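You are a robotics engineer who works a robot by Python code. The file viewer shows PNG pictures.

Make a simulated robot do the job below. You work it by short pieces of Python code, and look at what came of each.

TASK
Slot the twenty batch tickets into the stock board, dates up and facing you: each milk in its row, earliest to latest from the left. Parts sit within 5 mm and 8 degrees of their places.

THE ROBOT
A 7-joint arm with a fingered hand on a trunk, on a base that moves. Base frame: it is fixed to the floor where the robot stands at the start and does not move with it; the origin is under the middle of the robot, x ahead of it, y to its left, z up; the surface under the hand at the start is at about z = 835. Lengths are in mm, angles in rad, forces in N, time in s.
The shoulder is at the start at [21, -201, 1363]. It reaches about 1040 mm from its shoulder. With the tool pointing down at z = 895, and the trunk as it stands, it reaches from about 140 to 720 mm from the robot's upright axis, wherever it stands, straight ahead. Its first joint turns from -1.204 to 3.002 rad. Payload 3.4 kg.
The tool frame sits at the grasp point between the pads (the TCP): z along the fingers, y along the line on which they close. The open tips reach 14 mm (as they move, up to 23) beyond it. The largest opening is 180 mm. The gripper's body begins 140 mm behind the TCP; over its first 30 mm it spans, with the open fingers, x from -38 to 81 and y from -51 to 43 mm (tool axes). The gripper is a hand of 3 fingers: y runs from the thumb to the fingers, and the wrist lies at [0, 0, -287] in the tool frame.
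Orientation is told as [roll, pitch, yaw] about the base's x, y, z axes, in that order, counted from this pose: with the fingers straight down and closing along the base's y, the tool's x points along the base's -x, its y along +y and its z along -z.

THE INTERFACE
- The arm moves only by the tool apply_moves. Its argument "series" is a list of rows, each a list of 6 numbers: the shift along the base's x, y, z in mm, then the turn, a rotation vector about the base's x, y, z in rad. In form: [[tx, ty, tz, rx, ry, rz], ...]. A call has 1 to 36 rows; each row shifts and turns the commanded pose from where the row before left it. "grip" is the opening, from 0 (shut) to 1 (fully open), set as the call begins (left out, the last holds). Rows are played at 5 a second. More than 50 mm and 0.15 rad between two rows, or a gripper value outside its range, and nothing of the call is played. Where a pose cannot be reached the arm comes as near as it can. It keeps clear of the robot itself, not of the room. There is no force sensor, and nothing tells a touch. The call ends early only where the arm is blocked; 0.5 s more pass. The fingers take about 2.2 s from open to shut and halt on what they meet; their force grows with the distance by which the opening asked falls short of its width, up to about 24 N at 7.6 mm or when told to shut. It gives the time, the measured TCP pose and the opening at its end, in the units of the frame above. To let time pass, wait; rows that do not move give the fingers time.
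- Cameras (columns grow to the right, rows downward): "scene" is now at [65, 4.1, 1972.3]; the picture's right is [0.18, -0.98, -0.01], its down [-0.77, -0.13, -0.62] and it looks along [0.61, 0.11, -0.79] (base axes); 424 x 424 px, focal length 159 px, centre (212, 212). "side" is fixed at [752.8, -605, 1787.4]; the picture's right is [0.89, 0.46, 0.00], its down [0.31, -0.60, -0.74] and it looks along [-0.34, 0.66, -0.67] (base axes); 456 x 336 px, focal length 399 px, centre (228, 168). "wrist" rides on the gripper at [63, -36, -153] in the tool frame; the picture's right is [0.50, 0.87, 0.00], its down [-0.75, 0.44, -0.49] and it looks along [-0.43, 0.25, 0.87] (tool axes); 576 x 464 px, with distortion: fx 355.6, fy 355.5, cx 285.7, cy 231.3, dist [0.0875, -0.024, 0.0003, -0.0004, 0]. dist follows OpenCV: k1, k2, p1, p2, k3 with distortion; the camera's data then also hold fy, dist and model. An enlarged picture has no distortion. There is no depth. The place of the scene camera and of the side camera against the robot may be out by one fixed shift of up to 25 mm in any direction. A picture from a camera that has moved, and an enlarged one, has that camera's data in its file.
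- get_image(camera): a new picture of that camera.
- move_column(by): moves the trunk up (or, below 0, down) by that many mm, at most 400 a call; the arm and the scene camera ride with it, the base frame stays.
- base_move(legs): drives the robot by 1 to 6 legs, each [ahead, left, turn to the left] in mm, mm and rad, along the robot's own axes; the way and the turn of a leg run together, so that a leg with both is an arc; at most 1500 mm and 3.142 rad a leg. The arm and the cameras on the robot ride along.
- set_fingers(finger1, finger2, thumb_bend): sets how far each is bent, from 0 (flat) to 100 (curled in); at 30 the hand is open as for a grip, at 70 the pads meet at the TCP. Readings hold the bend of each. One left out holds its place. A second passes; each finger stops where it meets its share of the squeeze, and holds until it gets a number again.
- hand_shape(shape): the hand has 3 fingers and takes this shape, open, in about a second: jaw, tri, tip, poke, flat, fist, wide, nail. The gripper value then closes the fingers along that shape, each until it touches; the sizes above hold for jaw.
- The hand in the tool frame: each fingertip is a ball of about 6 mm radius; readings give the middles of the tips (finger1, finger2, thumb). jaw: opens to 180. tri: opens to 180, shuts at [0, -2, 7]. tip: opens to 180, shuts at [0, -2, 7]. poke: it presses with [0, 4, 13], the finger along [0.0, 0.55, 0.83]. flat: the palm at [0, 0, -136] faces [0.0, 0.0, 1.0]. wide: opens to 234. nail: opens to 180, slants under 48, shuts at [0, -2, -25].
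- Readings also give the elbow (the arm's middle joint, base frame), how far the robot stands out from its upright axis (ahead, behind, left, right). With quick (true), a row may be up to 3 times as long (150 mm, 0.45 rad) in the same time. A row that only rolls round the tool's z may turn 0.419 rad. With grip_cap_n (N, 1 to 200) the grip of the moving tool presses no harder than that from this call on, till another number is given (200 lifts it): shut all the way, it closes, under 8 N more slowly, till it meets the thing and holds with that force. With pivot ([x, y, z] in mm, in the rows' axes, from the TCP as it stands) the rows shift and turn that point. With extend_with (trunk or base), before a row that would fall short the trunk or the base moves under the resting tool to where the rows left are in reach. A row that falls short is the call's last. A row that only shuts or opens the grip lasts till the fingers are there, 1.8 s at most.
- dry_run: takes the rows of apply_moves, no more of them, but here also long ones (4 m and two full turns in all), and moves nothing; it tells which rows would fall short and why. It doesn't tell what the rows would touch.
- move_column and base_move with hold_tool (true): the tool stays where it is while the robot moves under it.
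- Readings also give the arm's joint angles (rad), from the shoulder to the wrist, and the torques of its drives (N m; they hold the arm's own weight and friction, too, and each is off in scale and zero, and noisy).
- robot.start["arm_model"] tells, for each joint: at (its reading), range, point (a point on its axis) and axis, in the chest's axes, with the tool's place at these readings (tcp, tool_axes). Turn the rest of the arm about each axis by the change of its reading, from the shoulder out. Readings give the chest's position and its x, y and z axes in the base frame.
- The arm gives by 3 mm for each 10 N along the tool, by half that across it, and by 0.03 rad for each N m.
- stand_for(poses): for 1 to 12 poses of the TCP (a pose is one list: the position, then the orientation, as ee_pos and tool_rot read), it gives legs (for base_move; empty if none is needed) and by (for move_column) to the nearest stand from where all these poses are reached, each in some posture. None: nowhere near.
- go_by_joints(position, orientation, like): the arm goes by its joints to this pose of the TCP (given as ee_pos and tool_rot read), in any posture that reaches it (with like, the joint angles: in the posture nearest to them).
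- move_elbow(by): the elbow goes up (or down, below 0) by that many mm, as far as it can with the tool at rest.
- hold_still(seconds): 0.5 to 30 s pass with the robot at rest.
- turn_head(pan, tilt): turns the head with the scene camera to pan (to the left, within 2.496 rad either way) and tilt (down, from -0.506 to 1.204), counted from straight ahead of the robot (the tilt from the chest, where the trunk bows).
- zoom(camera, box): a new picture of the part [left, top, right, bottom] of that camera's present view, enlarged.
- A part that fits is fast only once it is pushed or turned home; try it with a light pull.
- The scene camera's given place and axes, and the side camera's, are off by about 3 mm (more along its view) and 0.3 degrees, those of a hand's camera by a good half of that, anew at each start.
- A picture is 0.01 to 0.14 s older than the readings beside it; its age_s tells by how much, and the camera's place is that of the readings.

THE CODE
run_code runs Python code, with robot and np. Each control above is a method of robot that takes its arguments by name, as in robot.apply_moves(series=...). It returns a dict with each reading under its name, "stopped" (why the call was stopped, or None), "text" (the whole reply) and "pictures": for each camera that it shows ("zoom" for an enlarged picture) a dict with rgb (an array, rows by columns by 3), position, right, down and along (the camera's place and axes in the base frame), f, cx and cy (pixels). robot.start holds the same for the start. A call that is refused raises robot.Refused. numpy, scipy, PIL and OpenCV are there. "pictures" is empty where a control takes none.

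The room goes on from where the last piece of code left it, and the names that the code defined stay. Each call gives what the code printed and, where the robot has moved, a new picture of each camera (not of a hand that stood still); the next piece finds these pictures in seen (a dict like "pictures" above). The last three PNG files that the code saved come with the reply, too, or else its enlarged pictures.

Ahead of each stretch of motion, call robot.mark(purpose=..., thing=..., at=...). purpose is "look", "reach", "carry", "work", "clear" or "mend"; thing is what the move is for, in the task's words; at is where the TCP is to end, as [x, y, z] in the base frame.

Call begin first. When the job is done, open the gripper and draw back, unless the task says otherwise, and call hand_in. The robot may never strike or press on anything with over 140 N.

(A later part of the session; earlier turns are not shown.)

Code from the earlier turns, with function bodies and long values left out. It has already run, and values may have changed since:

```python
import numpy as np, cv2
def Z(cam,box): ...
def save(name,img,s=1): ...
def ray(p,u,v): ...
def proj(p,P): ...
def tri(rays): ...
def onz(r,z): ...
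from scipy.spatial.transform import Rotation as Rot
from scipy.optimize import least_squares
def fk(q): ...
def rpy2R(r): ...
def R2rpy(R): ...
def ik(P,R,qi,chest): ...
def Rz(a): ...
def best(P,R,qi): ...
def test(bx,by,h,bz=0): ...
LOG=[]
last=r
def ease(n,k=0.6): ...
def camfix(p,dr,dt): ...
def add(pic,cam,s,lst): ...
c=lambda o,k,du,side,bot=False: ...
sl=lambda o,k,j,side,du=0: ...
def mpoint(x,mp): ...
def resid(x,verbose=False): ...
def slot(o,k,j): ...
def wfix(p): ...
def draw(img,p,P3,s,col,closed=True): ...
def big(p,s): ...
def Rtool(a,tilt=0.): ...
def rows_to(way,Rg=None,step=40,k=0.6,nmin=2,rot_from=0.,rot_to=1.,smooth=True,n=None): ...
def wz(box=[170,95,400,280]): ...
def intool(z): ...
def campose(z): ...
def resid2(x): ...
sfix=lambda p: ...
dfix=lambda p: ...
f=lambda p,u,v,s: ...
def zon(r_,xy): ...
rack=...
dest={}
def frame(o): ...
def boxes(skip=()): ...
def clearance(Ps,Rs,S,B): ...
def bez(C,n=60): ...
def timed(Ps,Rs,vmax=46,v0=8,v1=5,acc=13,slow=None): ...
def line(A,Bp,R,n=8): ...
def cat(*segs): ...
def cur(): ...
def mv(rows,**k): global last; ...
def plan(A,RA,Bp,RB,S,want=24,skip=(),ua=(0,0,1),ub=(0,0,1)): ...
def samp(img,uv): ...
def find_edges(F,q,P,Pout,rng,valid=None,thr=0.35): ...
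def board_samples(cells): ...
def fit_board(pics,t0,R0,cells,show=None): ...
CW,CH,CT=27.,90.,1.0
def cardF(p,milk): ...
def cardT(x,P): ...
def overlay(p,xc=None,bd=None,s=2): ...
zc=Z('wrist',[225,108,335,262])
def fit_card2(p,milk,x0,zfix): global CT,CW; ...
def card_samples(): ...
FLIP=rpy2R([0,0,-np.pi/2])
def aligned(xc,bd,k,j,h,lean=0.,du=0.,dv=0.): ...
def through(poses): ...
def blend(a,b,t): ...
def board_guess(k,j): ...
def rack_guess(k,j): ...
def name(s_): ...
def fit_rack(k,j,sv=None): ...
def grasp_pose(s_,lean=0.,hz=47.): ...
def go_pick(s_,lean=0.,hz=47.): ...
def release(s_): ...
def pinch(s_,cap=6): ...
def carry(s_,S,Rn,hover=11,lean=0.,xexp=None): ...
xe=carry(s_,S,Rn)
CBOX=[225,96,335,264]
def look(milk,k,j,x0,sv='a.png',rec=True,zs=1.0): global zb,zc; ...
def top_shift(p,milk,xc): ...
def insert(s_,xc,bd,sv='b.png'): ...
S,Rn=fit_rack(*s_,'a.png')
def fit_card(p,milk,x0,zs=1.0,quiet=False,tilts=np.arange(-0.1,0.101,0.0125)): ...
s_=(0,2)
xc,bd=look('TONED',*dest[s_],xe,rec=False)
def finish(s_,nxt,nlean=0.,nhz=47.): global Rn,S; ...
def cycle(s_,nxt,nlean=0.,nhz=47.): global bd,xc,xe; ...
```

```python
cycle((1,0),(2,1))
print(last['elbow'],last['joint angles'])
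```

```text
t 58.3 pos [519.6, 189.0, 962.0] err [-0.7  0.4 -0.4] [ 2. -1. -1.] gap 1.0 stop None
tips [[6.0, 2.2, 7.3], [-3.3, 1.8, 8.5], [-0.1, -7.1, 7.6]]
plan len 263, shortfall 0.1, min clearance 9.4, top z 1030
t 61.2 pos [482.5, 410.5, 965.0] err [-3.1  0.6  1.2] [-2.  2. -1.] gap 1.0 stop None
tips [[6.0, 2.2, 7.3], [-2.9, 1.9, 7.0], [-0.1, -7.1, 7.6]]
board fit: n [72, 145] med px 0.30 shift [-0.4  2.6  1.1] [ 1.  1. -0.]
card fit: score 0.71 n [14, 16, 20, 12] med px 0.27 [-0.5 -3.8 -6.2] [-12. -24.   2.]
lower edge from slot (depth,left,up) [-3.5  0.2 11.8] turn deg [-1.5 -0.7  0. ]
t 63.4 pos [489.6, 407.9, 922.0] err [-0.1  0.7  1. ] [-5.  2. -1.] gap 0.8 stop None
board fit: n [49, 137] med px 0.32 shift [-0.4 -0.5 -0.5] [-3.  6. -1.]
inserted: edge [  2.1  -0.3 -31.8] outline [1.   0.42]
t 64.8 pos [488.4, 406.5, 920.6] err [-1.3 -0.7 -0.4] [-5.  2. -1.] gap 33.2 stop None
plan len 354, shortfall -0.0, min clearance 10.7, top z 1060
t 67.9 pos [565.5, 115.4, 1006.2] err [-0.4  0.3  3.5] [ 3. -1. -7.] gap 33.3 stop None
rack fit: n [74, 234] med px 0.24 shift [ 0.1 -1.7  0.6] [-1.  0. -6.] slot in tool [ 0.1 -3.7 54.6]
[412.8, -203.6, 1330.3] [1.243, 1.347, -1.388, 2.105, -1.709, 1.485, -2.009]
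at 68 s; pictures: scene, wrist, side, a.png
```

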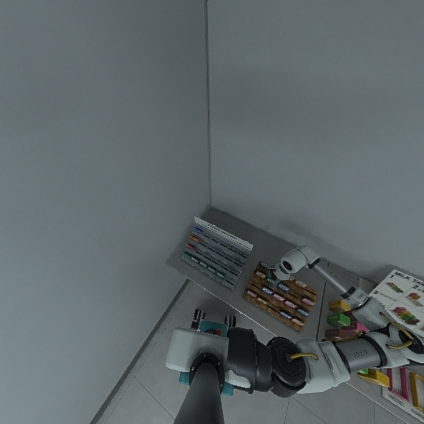

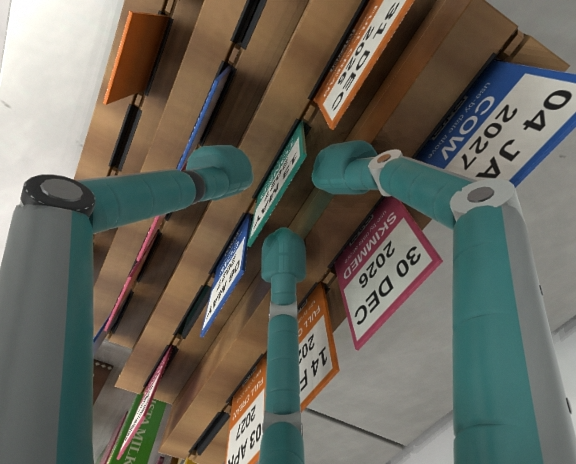

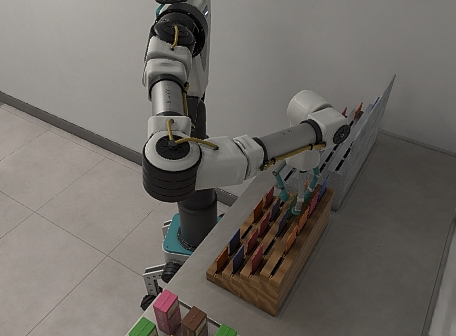

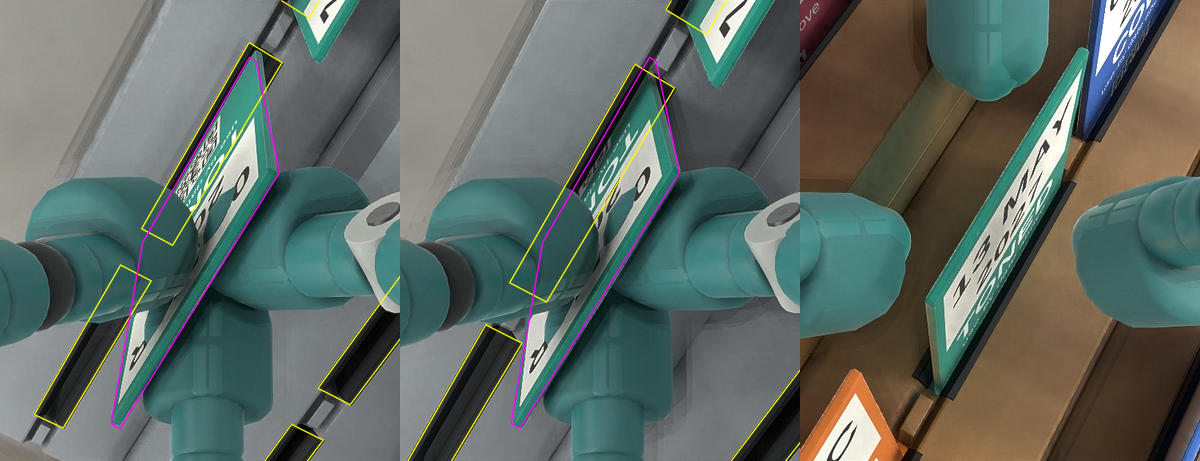

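```python
_look=look
def look(milk,k,j,x0,sv='a.png',rec=True,zs=1.0):
    global PRIOR
    p,R=cur();tb,Rb=board_guess(k,j);pr=R.T@(tb+Rb@[52*k,(2-j)*68,40*k]-p)
    xc_,bd_=_look(milk,k,j,x0,sv,rec,zs)
    if x0 is not None: PRIOR=pr-(bd_[0]+bd_[1]@[52*k,(2-j)*68,40*k])
    return xc_,bd_
def finish(s_,nxt,nlean=0.,nhz=47.):
    global S,Rn
    im1=overlay(zc,xc,bd,1)
    bd2=insert(s_,xc+[0.3,0.2,0,0,0,0],(bd[0]+np.clip(0.45*PRIOR,-1.5,1.5),bd[1]),sv='a.png');im2=overlay(zc,xc,bd2,1)
    release(s_);ims=[im1,im2]
    if nxt is not None:
        go_pick(nxt,nlean,nhz);S,Rn=fit_rack(*nxt);z=Z('wrist',CBOX);ims.append(np.ascontiguousarray(z['rgb'][::-1,::-1]))
    save('a.png',np.hstack([i[:,90:490] for i in ims]))
cycle((2,1),(3,1))
```

```text
t 69.6 pos [565.7, 115.4, 1006.2] err [-0.2  0.3  3.5] [ 3.  0. -6.] gap 2.9 stop None
tips [[4.3, 3.2, 7.1], [-3.9, 2.9, 6.9], [0.0, -8.6, 7.3]]
plan len 300, shortfall 0.2, min clearance 10.3, top z 1078
t 72.6 pos [481.4, 338.9, 966.2] err [ 0.7 -0.7  1.3] [-3.  1. -2.] gap 1.6 stop None
tips [[4.3, 3.2, 7.1], [-3.9, 2.9, 6.9], [-0.2, -6.6, 7.1]]
board fit: n [46, 89] med px 0.25 shift [ 0.6 -1.9 -0.9] [-1.  3.  0.]
card fit: score 0.72 n [14, 16, 20, 12] med px 0.31 [-0.2 -2.9 -4.7] [  2. -21. -18.]
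lower edge from slot (depth,left,up) [ 0.7 -2.5 10.4] turn deg [-1.4  0.2  0.7]
t 74.5 pos [481.1, 339.8, 925.4] err [ 0.8 -0.   2. ] [-5.  2. -1.] gap 1.6 stop None
board fit: n [31, 77] med px 0.24 shift [-0.4 -0.   0. ] [0. 2. 2.]
inserted: edge [  0.    0.3 -30.6] outline [0.98 0.45]
t 75.9 pos [481.1, 340.1, 925.3] err [0.8 0.3 1.9] [-3.  3. -1.] gap 35.6 stop None
plan len 335, shortfall 0.2, min clearance 13.6, top z 1098
t 79.0 pos [616.6, 110.8, 1043.1] err [-0.2  0.3  0.8] [ 0.  1. -2.] gap 35.9 stop None
rack fit: n [78, 174] med px 0.23 shift [ 0.2 -1.  -1.7] [-4.  0.  1.] slot in tool [ 0.2 -3.  52.3]
at 79 s; pictures: scene, wrist, side, a.png
```

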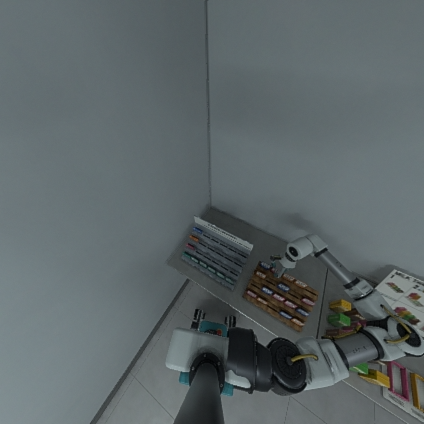

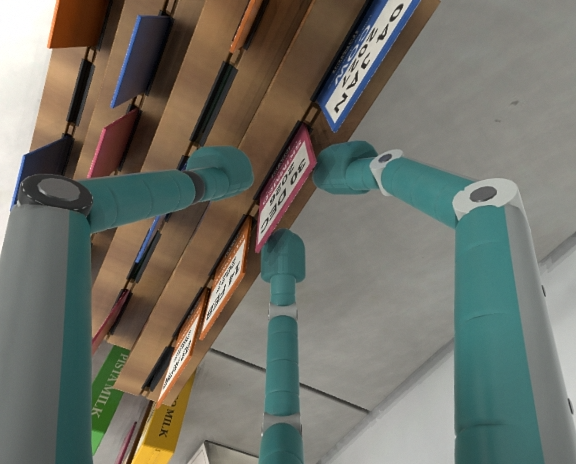

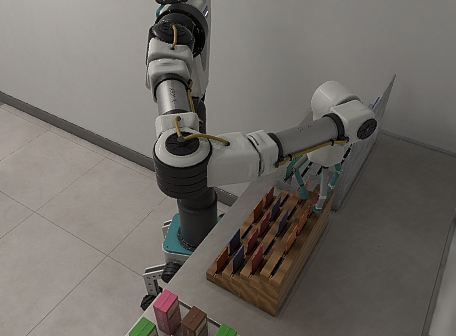

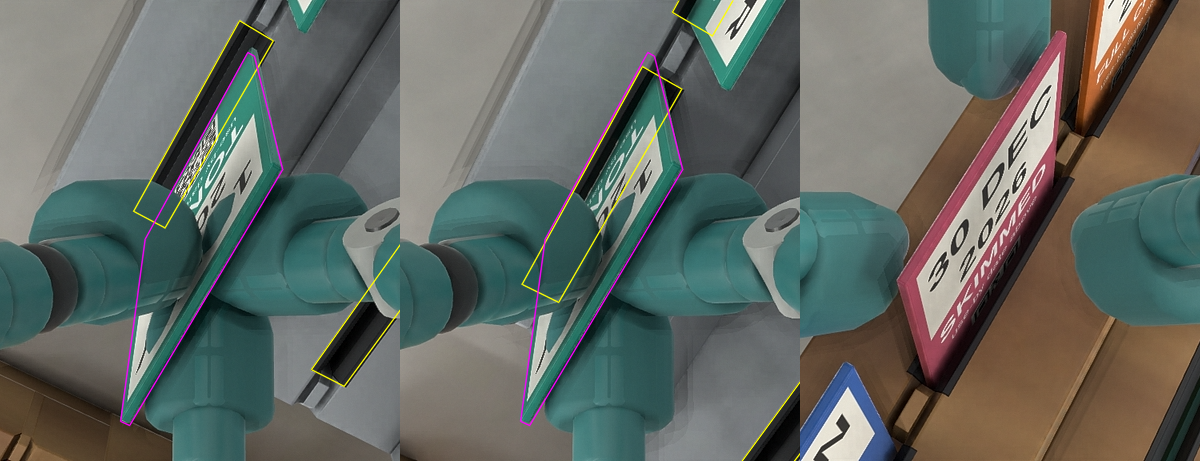

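```python
cycle((3,1),(1,3))
```

```text
t 81.1 pos [616.5, 110.6, 1043.0] err [-0.3  0.1  0.7] [ 0.  1. -2.] gap 1.7 stop None
tips [[3.7, 3.3, 6.9], [-3.1, 2.8, 7.0], [0.5, -8.4, 6.8]]
plan len 553, shortfall 0.2, min clearance 10.5, top z 1120
t 85.4 pos [554.3, 606.1, 1004.3] err [-0.3 -0.4  1.3] [-1.  2. -3.] gap 0.6 stop None
tips [[3.7, 3.3, 6.9], [-3.1, 2.8, 7.0], [0.5, -8.4, 6.8]]
board fit: n [61, 256] med px 0.13 shift [ 0.3 -0.7 -0.3] [-2.  1. -1.]
card fit: score 0.70 n [14, 16, 20, 12] med px 0.19 [ 0.7 -3.7 -6.8] [ -7. -10.  -0.]
lower edge from slot (depth,left,up) [-0.7 -0.5 10.2] turn deg [-0.6 -0.1  0. ]
t 87.4 pos [553.7, 606.0, 961.4] err [-1.8  0.1 -0.2] [ 2. -2. -2.] gap 0.6 stop None
board fit: n [35, 217] med px 0.19 shift [ 0.3  0.5 -0.9] [ 1. -1. -1.]
inserted: edge [ -0.4  -0.  -31.7] outline [0.92 0.73]
t 88.7 pos [553.6, 605.8, 961.5] err [-1.9 -0.1 -0.1] [ 4. -3. -2.] gap 32.4 stop None
plan len 650, shortfall -0.2, min clearance 10.4, top z 1029
t 93.2 pos [499.6, -14.9, 963.4] err [-2.2 -0.3  1.2] [ 2. -0. -0.] gap 32.8 stop None
rack fit: n [78, 145] med px 0.27 shift [ 0.6  1.4 -1.2] [-2.  0.  1.] slot in tool [ 0.6 -0.6 52.8]
at 93 s; pictures: scene, wrist, side, a.png
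```

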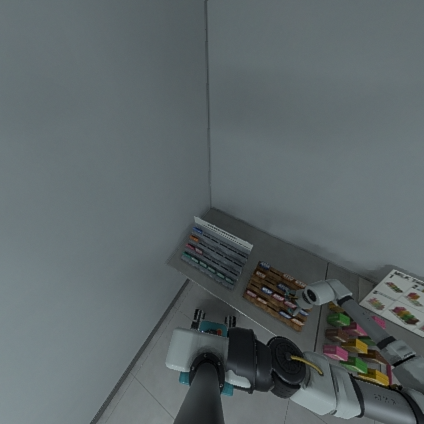

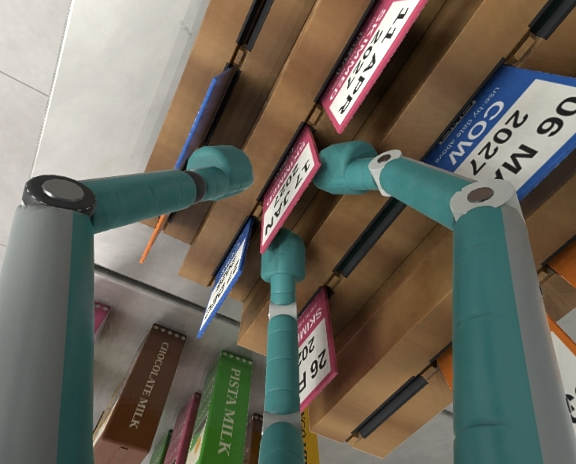

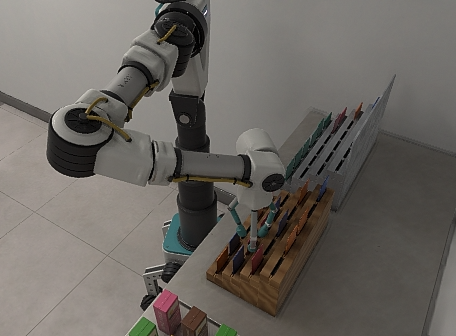

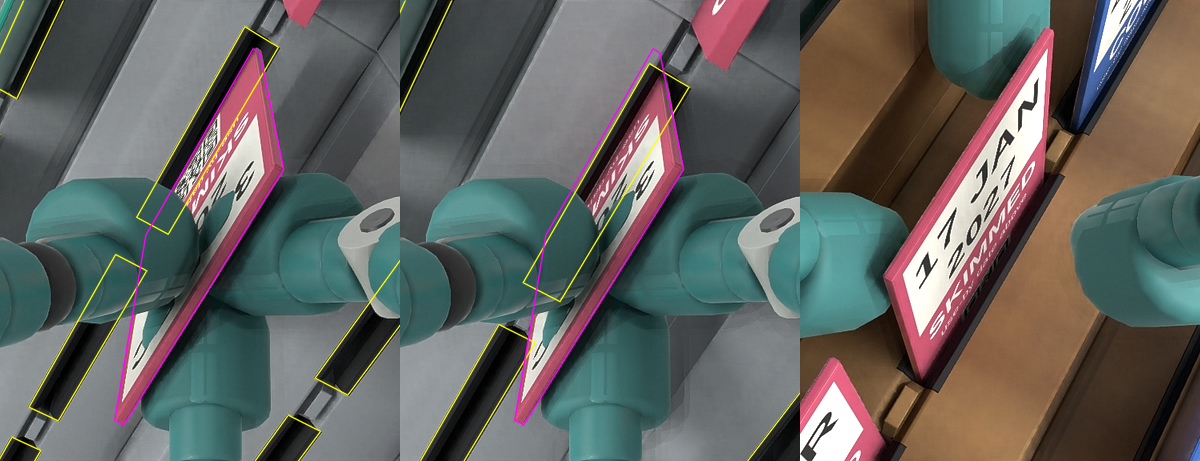

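```python
def grasp_pose(s_,lean=0.,hz=47.):
    k,j=s_;tb,Rb=rack_guess(k,j);Rg=Rb@Rot.from_rotvec([0,-lean,0]).as_matrix()@FLIP
    return tb+Rb@[52*k,(2-j)*68,40*k+hz]-Rg@np.array([0,-3.,7.]),Rg,Rb
cycle((1,3),(0,0))
```

```text
t 94.9 pos [499.5, -14.9, 963.3] err [-2.3 -0.3  1.1] [ 2. -0. -0.] gap 2.8 stop None
tips [[4.3, 2.9, 7.2], [-4.6, 3.1, 6.9], [-0.5, -7.1, 6.9]]
plan len 594, shortfall 0.3, min clearance 10.9, top z 1039
t 99.2 pos [548.8, 539.5, 1005.8] err [0.1 1.2 2.3] [ 3. -1. -2.] gap 2.1 stop None
tips [[4.3, 2.9, 7.2], [-4.6, 3.1, 6.9], [-0.5, -7.1, 6.9]]
board fit: n [79, 251] med px 0.24 shift [-0.3 -0.4 -0. ] [ 0. -3. -1.]
card fit: score 0.68 n [14, 16, 20, 12] med px 0.13 [ 0.5 -2.7 -6.5] [-22.  -7.   3.]
lower edge from slot (depth,left,up) [ 1.3 -0.2 11. ] turn deg [-0.3 -1.2 -0.2]
Traceback (most recent call last):
  File "code45", line 5, in <module>
    cycle((1,3),(0,0))
    ~~~~~^^^^^^^^^^^^^
  File "code41", line 16, in cycle
    assert abs(e[0])<8 and abs(e[1])<5 and 6<e[2]<16 and np.abs(xc[3:]).max()<0.1 and ts[1]<0.6 and ts[0]>0.8
           ^^^^^^^^^^^^^^^^^^^^^^^^^^^^^^^^^^^^^^^^^^^^^^^^^^^^^^^^^^^^^^^^^^^^^^^^^^^^^^^^^^^^^^^^^^^^^^^^^^
AssertionError
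at 99 s; pictures: scene, wrist, side, a.png
```

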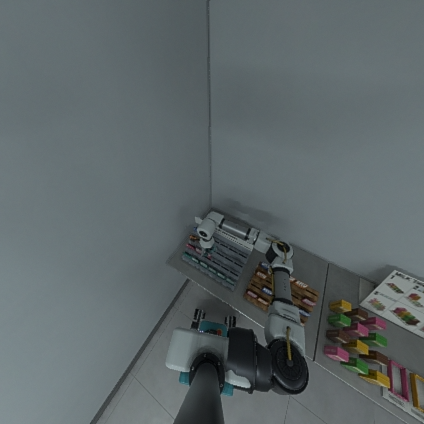

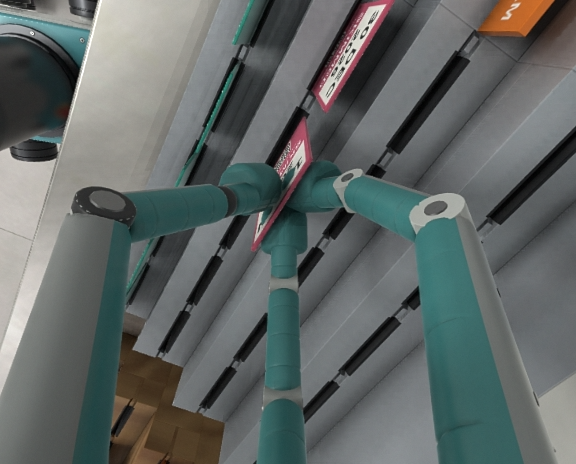

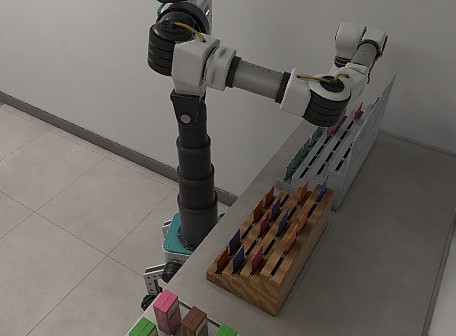

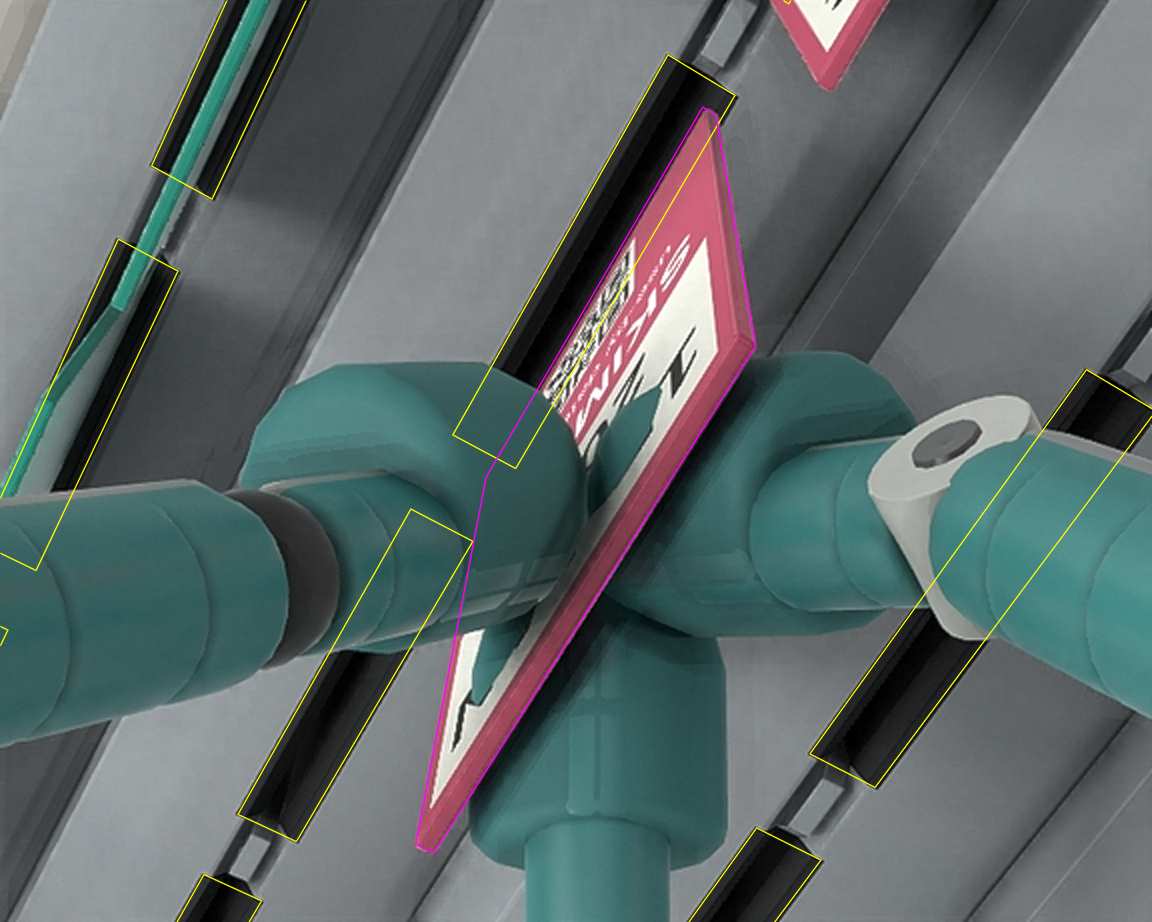

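```python
print(top_shift(zc,'SKIMMED',xc))
def top_shift(p,milk,xc):
    q=intool(p);A,Bq,O=card_samples();m=np.r_[22:62]
    E,n,ok=find_edges(cardF(p,milk),q,(cardT(xc,A[m]),cardT(xc,Bq[m])),cardT(xc,O[m]),2.5*q['f']/170)
    d=np.abs(((E-proj(q,cardT(xc,A[m])))*n).sum(1))*170/q['f'];d[~ok]=9
    return ok.mean(),max(np.median(d[:8]),np.median(d[8:28]),np.percentile(d[28:],30))
print(top_shift(zc,'SKIMMED',xc))
finish((1,3),(0,0))
```

```text
(np.float64(1.0), np.float64(1.126743556531023))
(np.float64(1.0), np.float64(0.06223930794092511))
t 101.2 pos [547.1, 536.8, 964.6] err [-2.  -1.3  3. ] [-1. -1. -6.] gap 2.1 stop None
board fit: n [41, 228] med px 0.20 shift [1.6 1.4 1. ] [ 1.  2. -6.]
inserted: edge [ -1.   -1.7 -30.4] outline [1.   0.48]
t 102.5 pos [547.0, 536.8, 964.7] err [-2.1 -1.3  3.1] [-0. -1. -6.] gap 34.8 stop None
plan len 383, shortfall -0.3, min clearance 10.3, top z 1008
t 105.8 pos [467.8, 191.6, 925.1] err [-1.2 -0.4  2. ] [-1.  0. -3.] gap 34.9 stop None
rack fit: n [47, 174] med px 0.23 shift [ 0.9 -0.8  0.7] [ 2.  5. -0.] slot in tool [ 0.9 -3.8 54.7]
at 106 s; pictures: scene, wrist, side, a.png
```

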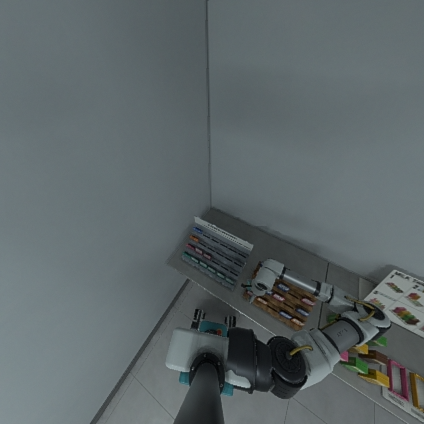

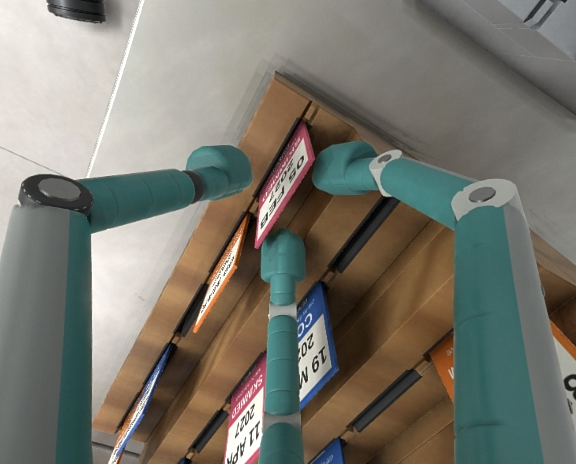

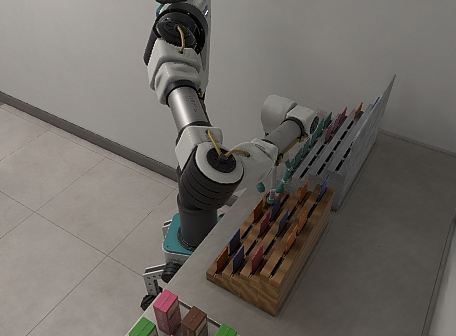

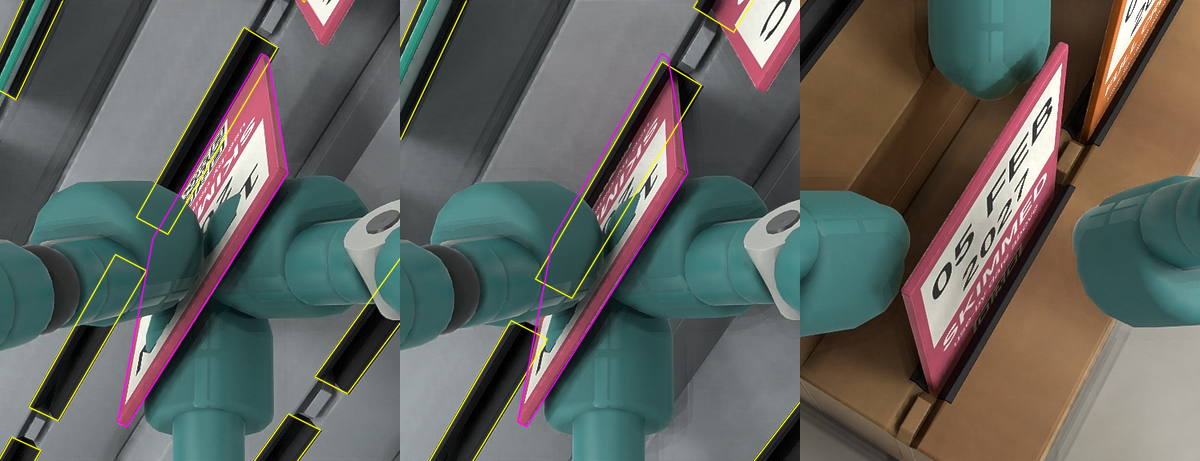

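```python
cycle((0,0),(2,4))
```

```text
t 107.7 pos [467.9, 191.1, 925.0] err [-1.1 -0.9  1.9] [-3.  0. -2.] gap 1.7 stop None
tips [[5.1, 2.8, 6.6], [-3.5, 2.9, 6.7], [0.0, -7.8, 7.2]]
plan len 335, shortfall 0.1, min clearance 10.4, top z 1045
t 111.0 pos [541.5, 470.4, 1006.9] err [-1.6  0.4  1.5] [-2.  2.  0.] gap 1.8 stop None
tips [[5.1, 2.8, 6.6], [-3.5, 2.9, 6.7], [0.0, -7.8, 7.2]]
board fit: n [83, 204] med px 0.23 shift [-0.1  0.1  0.7] [-2.  1. -1.]
card fit: score 0.73 n [14, 16, 20, 12] med px 0.20 [ 1.2 -3.6 -3.9] [11.  5. -5.]
lower edge from slot (depth,left,up) [-2.4  0.4 10.9] turn deg [-0.1  0.7  0.2]
t 112.9 pos [544.9, 469.0, 964.8] err [ 0.6 -0.4  0.9] [-4.  3. -8.] gap 1.9 stop None
board fit: n [51, 194] med px 0.25 shift [ 0.7 -1.5 -0.4] [-2.  4. -7.]
inserted: edge [  1.6  -0.7 -31.6] outline [1.   0.51]
t 114.3 pos [544.7, 469.0, 964.8] err [ 0.4 -0.4  0.9] [-3.  3. -8.] gap 33.9 stop None
plan len 589, shortfall 0.0, min clearance 9.2, top z 1061
t 118.4 pos [547.1, -87.3, 1004.5] err [-2.4 -0.1  2.1] [-1.  0. -7.] gap 33.9 stop None
rack fit: n [68, 109] med px 0.24 shift [ 0.6  1.7 -0.3] [-1.  0. -7.] slot in tool [ 0.6 -1.3 53.7]
at 118 s; pictures: scene, wrist, side, a.png
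```

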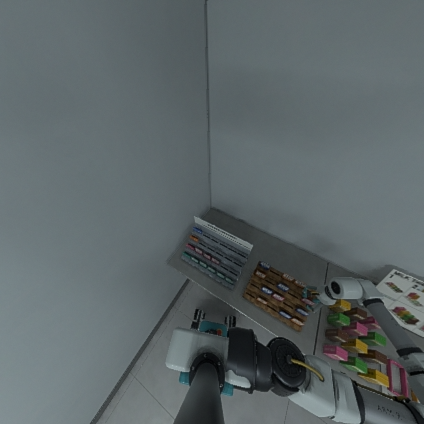

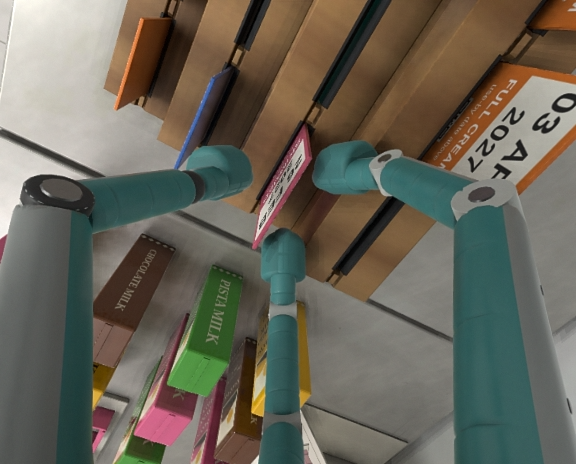

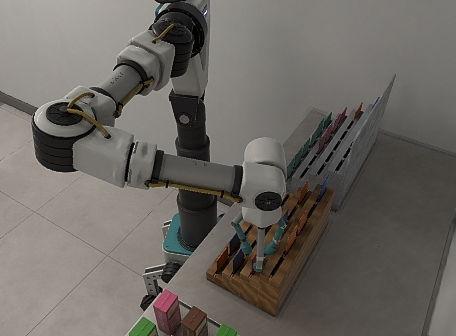

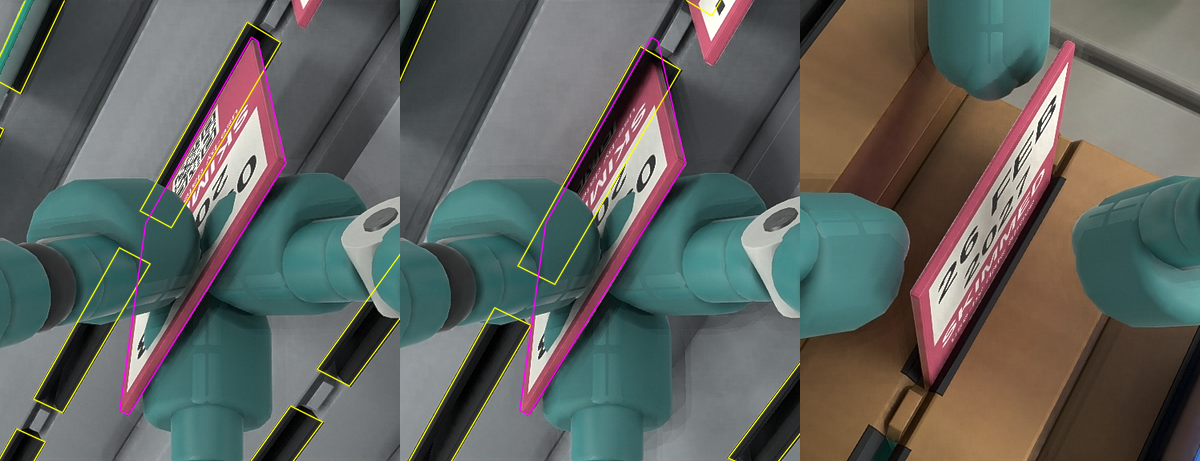

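```python
cycle((2,4),(1,2))
```

```text
t 120.0 pos [547.1, -87.2, 1004.5] err [-2.4 -0.   2.1] [-1.  0. -7.] gap 3.1 stop None
tips [[5.0, 3.4, 7.3], [-4.1, 2.9, 6.3], [0.1, -7.3, 6.7]]
plan len 534, shortfall 0.2, min clearance 10.8, top z 1084
t 124.1 pos [536.4, 401.3, 1005.4] err [-1.1 -1.2  1.3] [ 0. -1. -2.] gap 2.4 stop None
tips [[5.0, 3.4, 7.3], [-4.1, 2.9, 6.3], [-0.8, -7.9, 6.9]]
board fit: n [72, 147] med px 0.26 shift [ 2.3 -0.4 -1.3] [ 1.  1. -3.]
card fit: score 0.67 n [14, 16, 20, 12] med px 0.13 [ 0.6 -3.3 -5.4] [-25.  -2. -16.]
lower edge from slot (depth,left,up) [ 0.9 -2.3  9.4] turn deg [-0.2 -1.4  0.4]
t 126.1 pos [538.2, 402.2, 965.1] err [-0.5 -1.2  2. ] [ 1. -1.  1.] gap 2.4 stop None
board fit: n [45, 135] med px 0.29 shift [-0.2 -0.2  1.6] [ 1. -1.  1.]
inserted: edge [  0.2   1.  -29. ] outline [0.98 0.4 ]
t 127.4 pos [538.0, 402.1, 965.0] err [-0.7 -1.3  1.9] [ 1. -1.  1.] gap 34.5 stop None
plan len 381, shortfall -0.1, min clearance 13.7, top z 1019
t 130.7 pos [506.9, 52.3, 963.2] err [-2.  -0.6  0.5] [-2.  6. -4.] gap 34.4 stop None
rack fit: n [91, 216] med px 0.25 shift [0.5 1.5 0.2] [-3.  6. -4.] slot in tool [ 0.5 -1.5 54.2]
at 131 s; pictures: scene, wrist, side, a.png
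```

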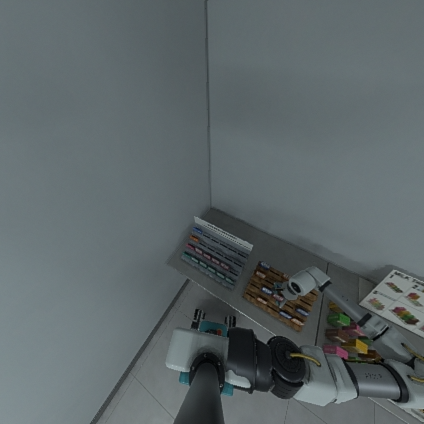

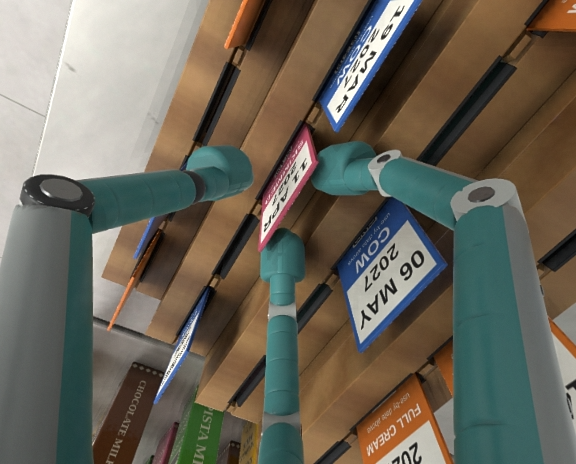

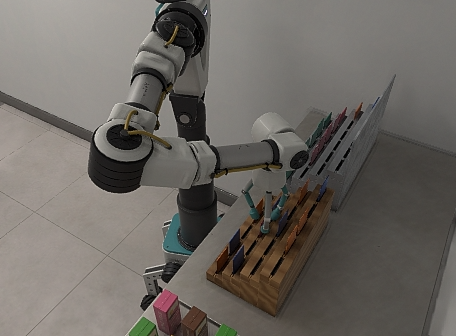

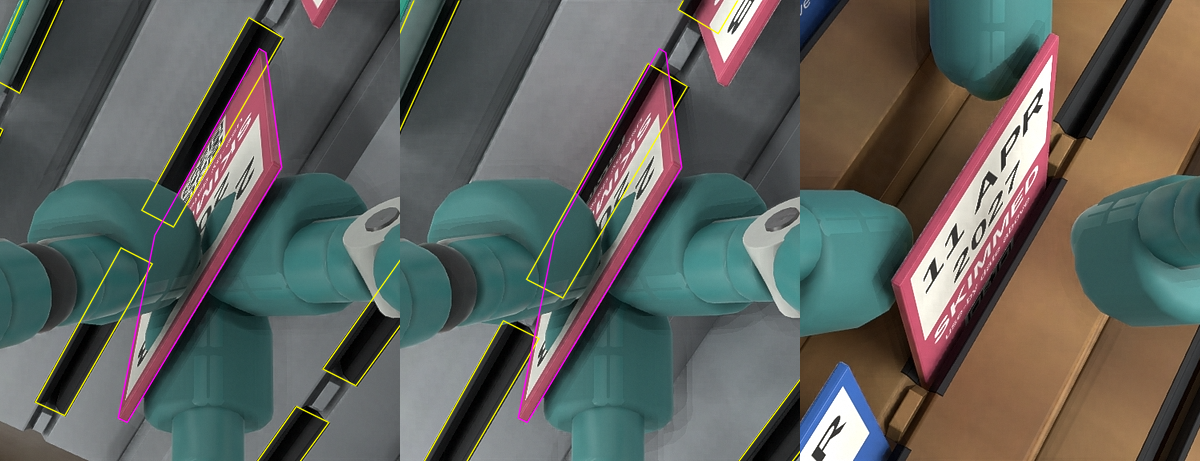

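```python
cycle((1,2),(0,4))
```

```text
t 132.4 pos [507.0, 52.1, 963.3] err [-1.9 -0.8  0.6] [-2.  4. -4.] gap 3.4 stop None
tips [[4.9, 3.1, 7.2], [-5.8, 3.2, 7.7], [-0.2, -8.4, 6.9]]
plan len 324, shortfall 0.0, min clearance 10.1, top z 1041
t 135.7 pos [530.3, 335.6, 1006.5] err [-1.3  0.2  1.6] [-0.  0. -0.] gap 3.4 stop None
tips [[4.9, 3.1, 7.2], [-5.8, 3.2, 7.7], [-0.2, -8.4, 6.9]]
board fit: n [48, 90] med px 0.22 shift [-0.8  0.3  0.1] [-0.  0.  1.]
card fit: score 0.69 n [14, 14, 20, 12] med px 0.19 [ 0.8 -3.5 -4.8] [-18.  -9.  -7.]
lower edge from slot (depth,left,up) [-0.5 -0.1 10.6] turn deg [-0.9 -0.9  0.2]
t 137.6 pos [533.5, 334.3, 963.2] err [ 0.5 -0.1 -0.1] [ 0. -1. -7.] gap 3.4 stop None
board fit: n [32, 74] med px 0.21 shift [ 0.4 -1.1  0.2] [ 1. -4. -1.]
inserted: edge [  1.1  -0.2 -31.4] outline [0.95 0.38]
t 139.0 pos [533.7, 334.2, 963.3] err [ 0.7 -0.2 -0. ] [ 0. -1. -7.] gap 34.7 stop None
plan len 455, shortfall 0.0, min clearance 12.9, top z 1016
t 143.4 pos [444.9, -75.7, 922.1] err [-1.   1.6 -0.6] [ 3.  2. -5.] gap 34.7 stop None
rack fit: n [34, 77] med px 0.15 shift [-1.8  0.4 -1.7] [ 2.  1. -2.] slot in tool [-1.8 -2.6 52.3]
at 143 s; pictures: scene, wrist, side, a.png
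```

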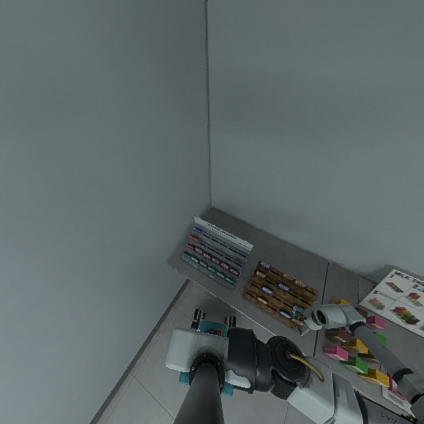

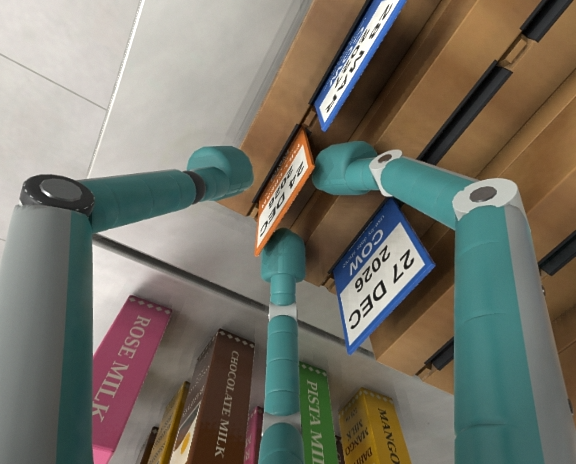

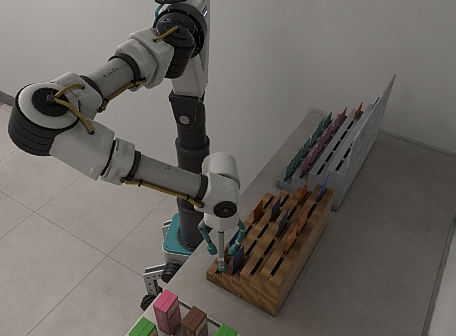

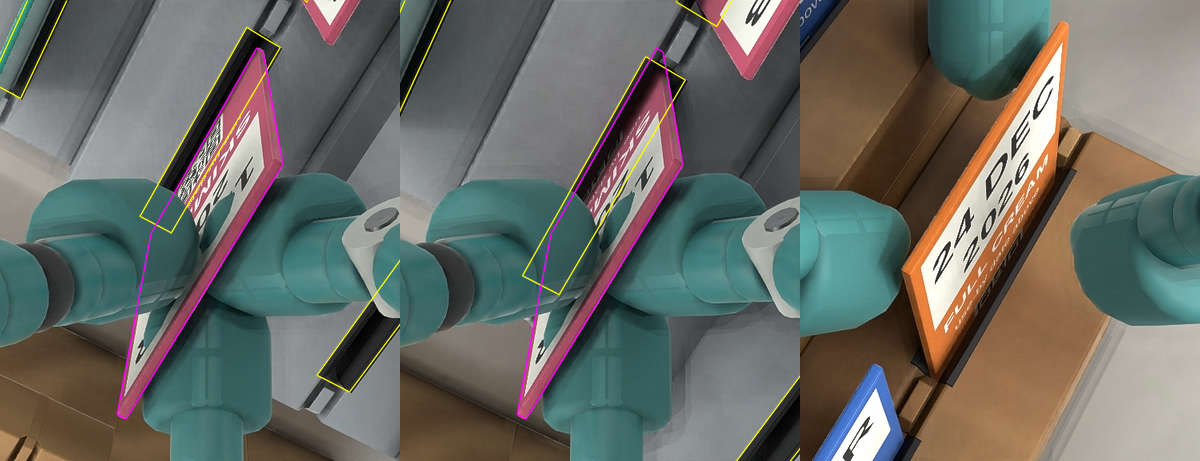

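```python
cycle((0,4),(2,0))
print([l['elbow'] for l in LOG[-4:]])
```

```text
t 145.2 pos [445.2, -76.0, 922.1] err [-0.7  1.3 -0.6] [ 3.  2. -5.] gap 1.9 stop None
tips [[4.8, 2.6, 6.4], [-4.5, 3.0, 7.2], [0.4, -8.1, 7.2]]
plan len 759, shortfall 0.3, min clearance 10.6, top z 1085
t 151.8 pos [606.6, 604.2, 1043.4] err [0.4 0.3 0.4] [ 1.  1. -3.] gap 2.0 stop None
tips [[4.8, 2.6, 6.4], [-3.9, 2.9, 6.5], [0.4, -8.1, 7.2]]
board fit: n [63, 204] med px 0.13 shift [ 1.1 -0.6 -0.7] [-2.  2. -2.]
card fit: score 0.78 n [14, 16, 20, 12] med px 0.14 [-0.9 -3.5 -7.4] [-14.  23.  -6.]
lower edge from slot (depth,left,up) [ 0.6  1.4 10.3] turn deg [ 1.2 -0.8  0.1]
t 153.9 pos [607.5, 602.5, 1001.2] err [ 0.5 -1.  -0.1] [ 5. -1.  0.] gap 2.0 stop None
board fit: n [33, 185] med px 0.14 shift [-0.1 -0.5 -1.2] [ 1. -4.  0.]
inserted: edge [  0.4   0.6 -31.5] outline [1.   0.22]
t 155.3 pos [607.6, 602.6, 1000.9] err [ 0.6 -0.9 -0.4] [ 5. -1.  0.] gap 33.8 stop None
plan len 453, shortfall 0.1, min clearance 11.5, top z 1069
t 159.0 pos [570.3, 182.5, 1002.8] err [-1.8 -0.2 -0.1] [-2.  2. -3.] gap 33.8 stop None
rack fit: n [81, 272] med px 0.25 shift [ 1.9  0.7 -1.3] [-3.  4. -2.] slot in tool [ 1.9 -2.3 52.7]
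[[562.9, 243.5, 1312.8], [555.2, 255.0, 1293.3], [555.2, 255.0, 1293.3], [466.5, -153.4, 1305.3]]
at 159 s; pictures: scene, wrist, side, a.png
```

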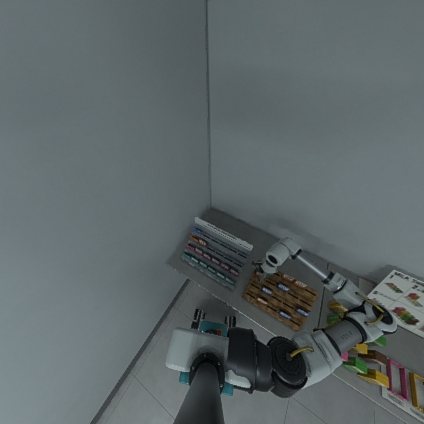

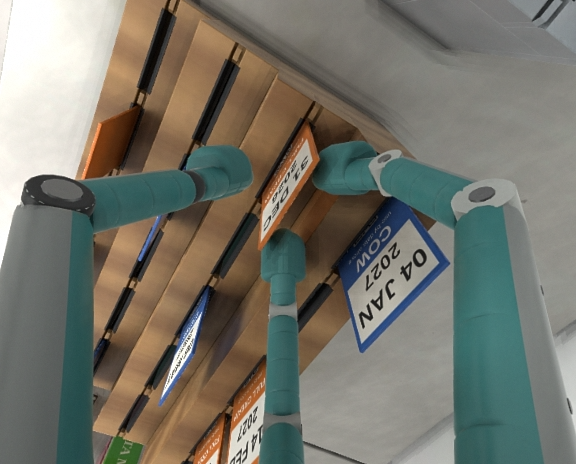

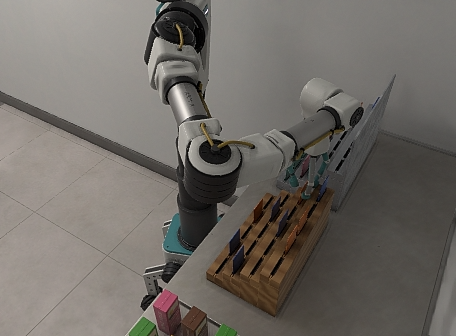

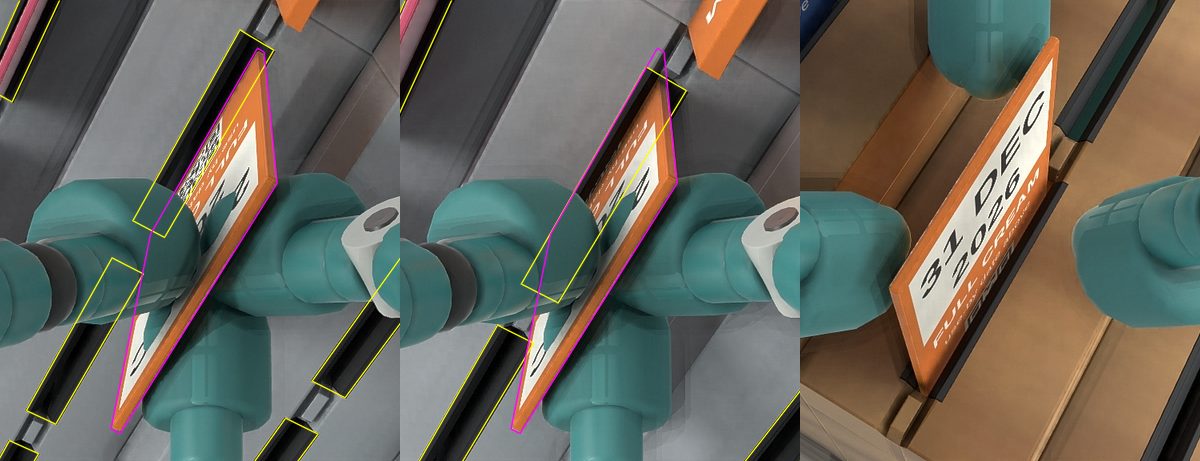

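```python
LEAN=0.28
cycle((2,0),(3,2),LEAN,47.)
print(S,Rot.from_matrix(Rn@FLIP).as_rotvec())
zh=Z('side',[250,170,340,250]);save('b.png',zh['rgb'],2)
```

```text
t 160.8 pos [570.5, 182.5, 1002.9] err [-1.6 -0.2 -0. ] [-2.  1. -3.] gap 0.3 stop None
tips [[5.2, 4.1, 7.5], [-5.1, 3.8, 6.6], [-0.9, -5.3, 6.9]]
plan len 379, shortfall -0.3, min clearance 12.3, top z 1078
t 164.5 pos [600.0, 530.4, 1041.9] err [-0.1 -2.2 -1.6] [ 1. -2. -1.] gap 0.9 stop None
tips [[4.8, 3.5, 6.8], [-5.2, 3.0, 6.2], [-0.6, -7.0, 6.6]]
board fit: n [81, 184] med px 0.17 shift [ 1.1 -0.9 -2.5] [ 2.  1. -1.]
card fit: score 0.82 n [14, 16, 20, 12] med px 0.10 [ 1.8 -3.  -6.9] [-25. -11.   3.]
lower edge from slot (depth,left,up) [ 1.6 -2.4  8.5] turn deg [-0.9 -1.3 -0.3]
t 166.7 pos [600.6, 532.9, 1004.8] err [-0.1 -0.2  2. ] [ 3. -2.  2.] gap 0.7 stop None
board fit: n [46, 178] med px 0.18 shift [ 0.3 -0.2 -0.1] [ 1. -1.  2.]
inserted: edge [ -0.3   0.1 -30.2] outline [1.   0.45]
t 168.0 pos [600.8, 532.7, 1005.0] err [ 0.1 -0.4  2.2] [ 3. -2.  2.] gap 34.7 stop None
plan len 523, shortfall 0.1, min clearance 12.4, top z 1105
t 171.9 pos [611.5, 42.6, 1043.8] err [ 1.2 -0.8  0.4] [-3. -2. -4.] gap 34.7 stop None
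rack fit: n [45, 157] med px 0.24 shift [ 1.6 -1.6 -0.7] [ 2.  5. -2.] slot in tool [  1.6 -17.6  51.5]
[  1.65 -17.63  51.46] [ 0.28  0.   -0.  ]
at 172 s; pictures: scene, wrist, side, a.png, b.png
```

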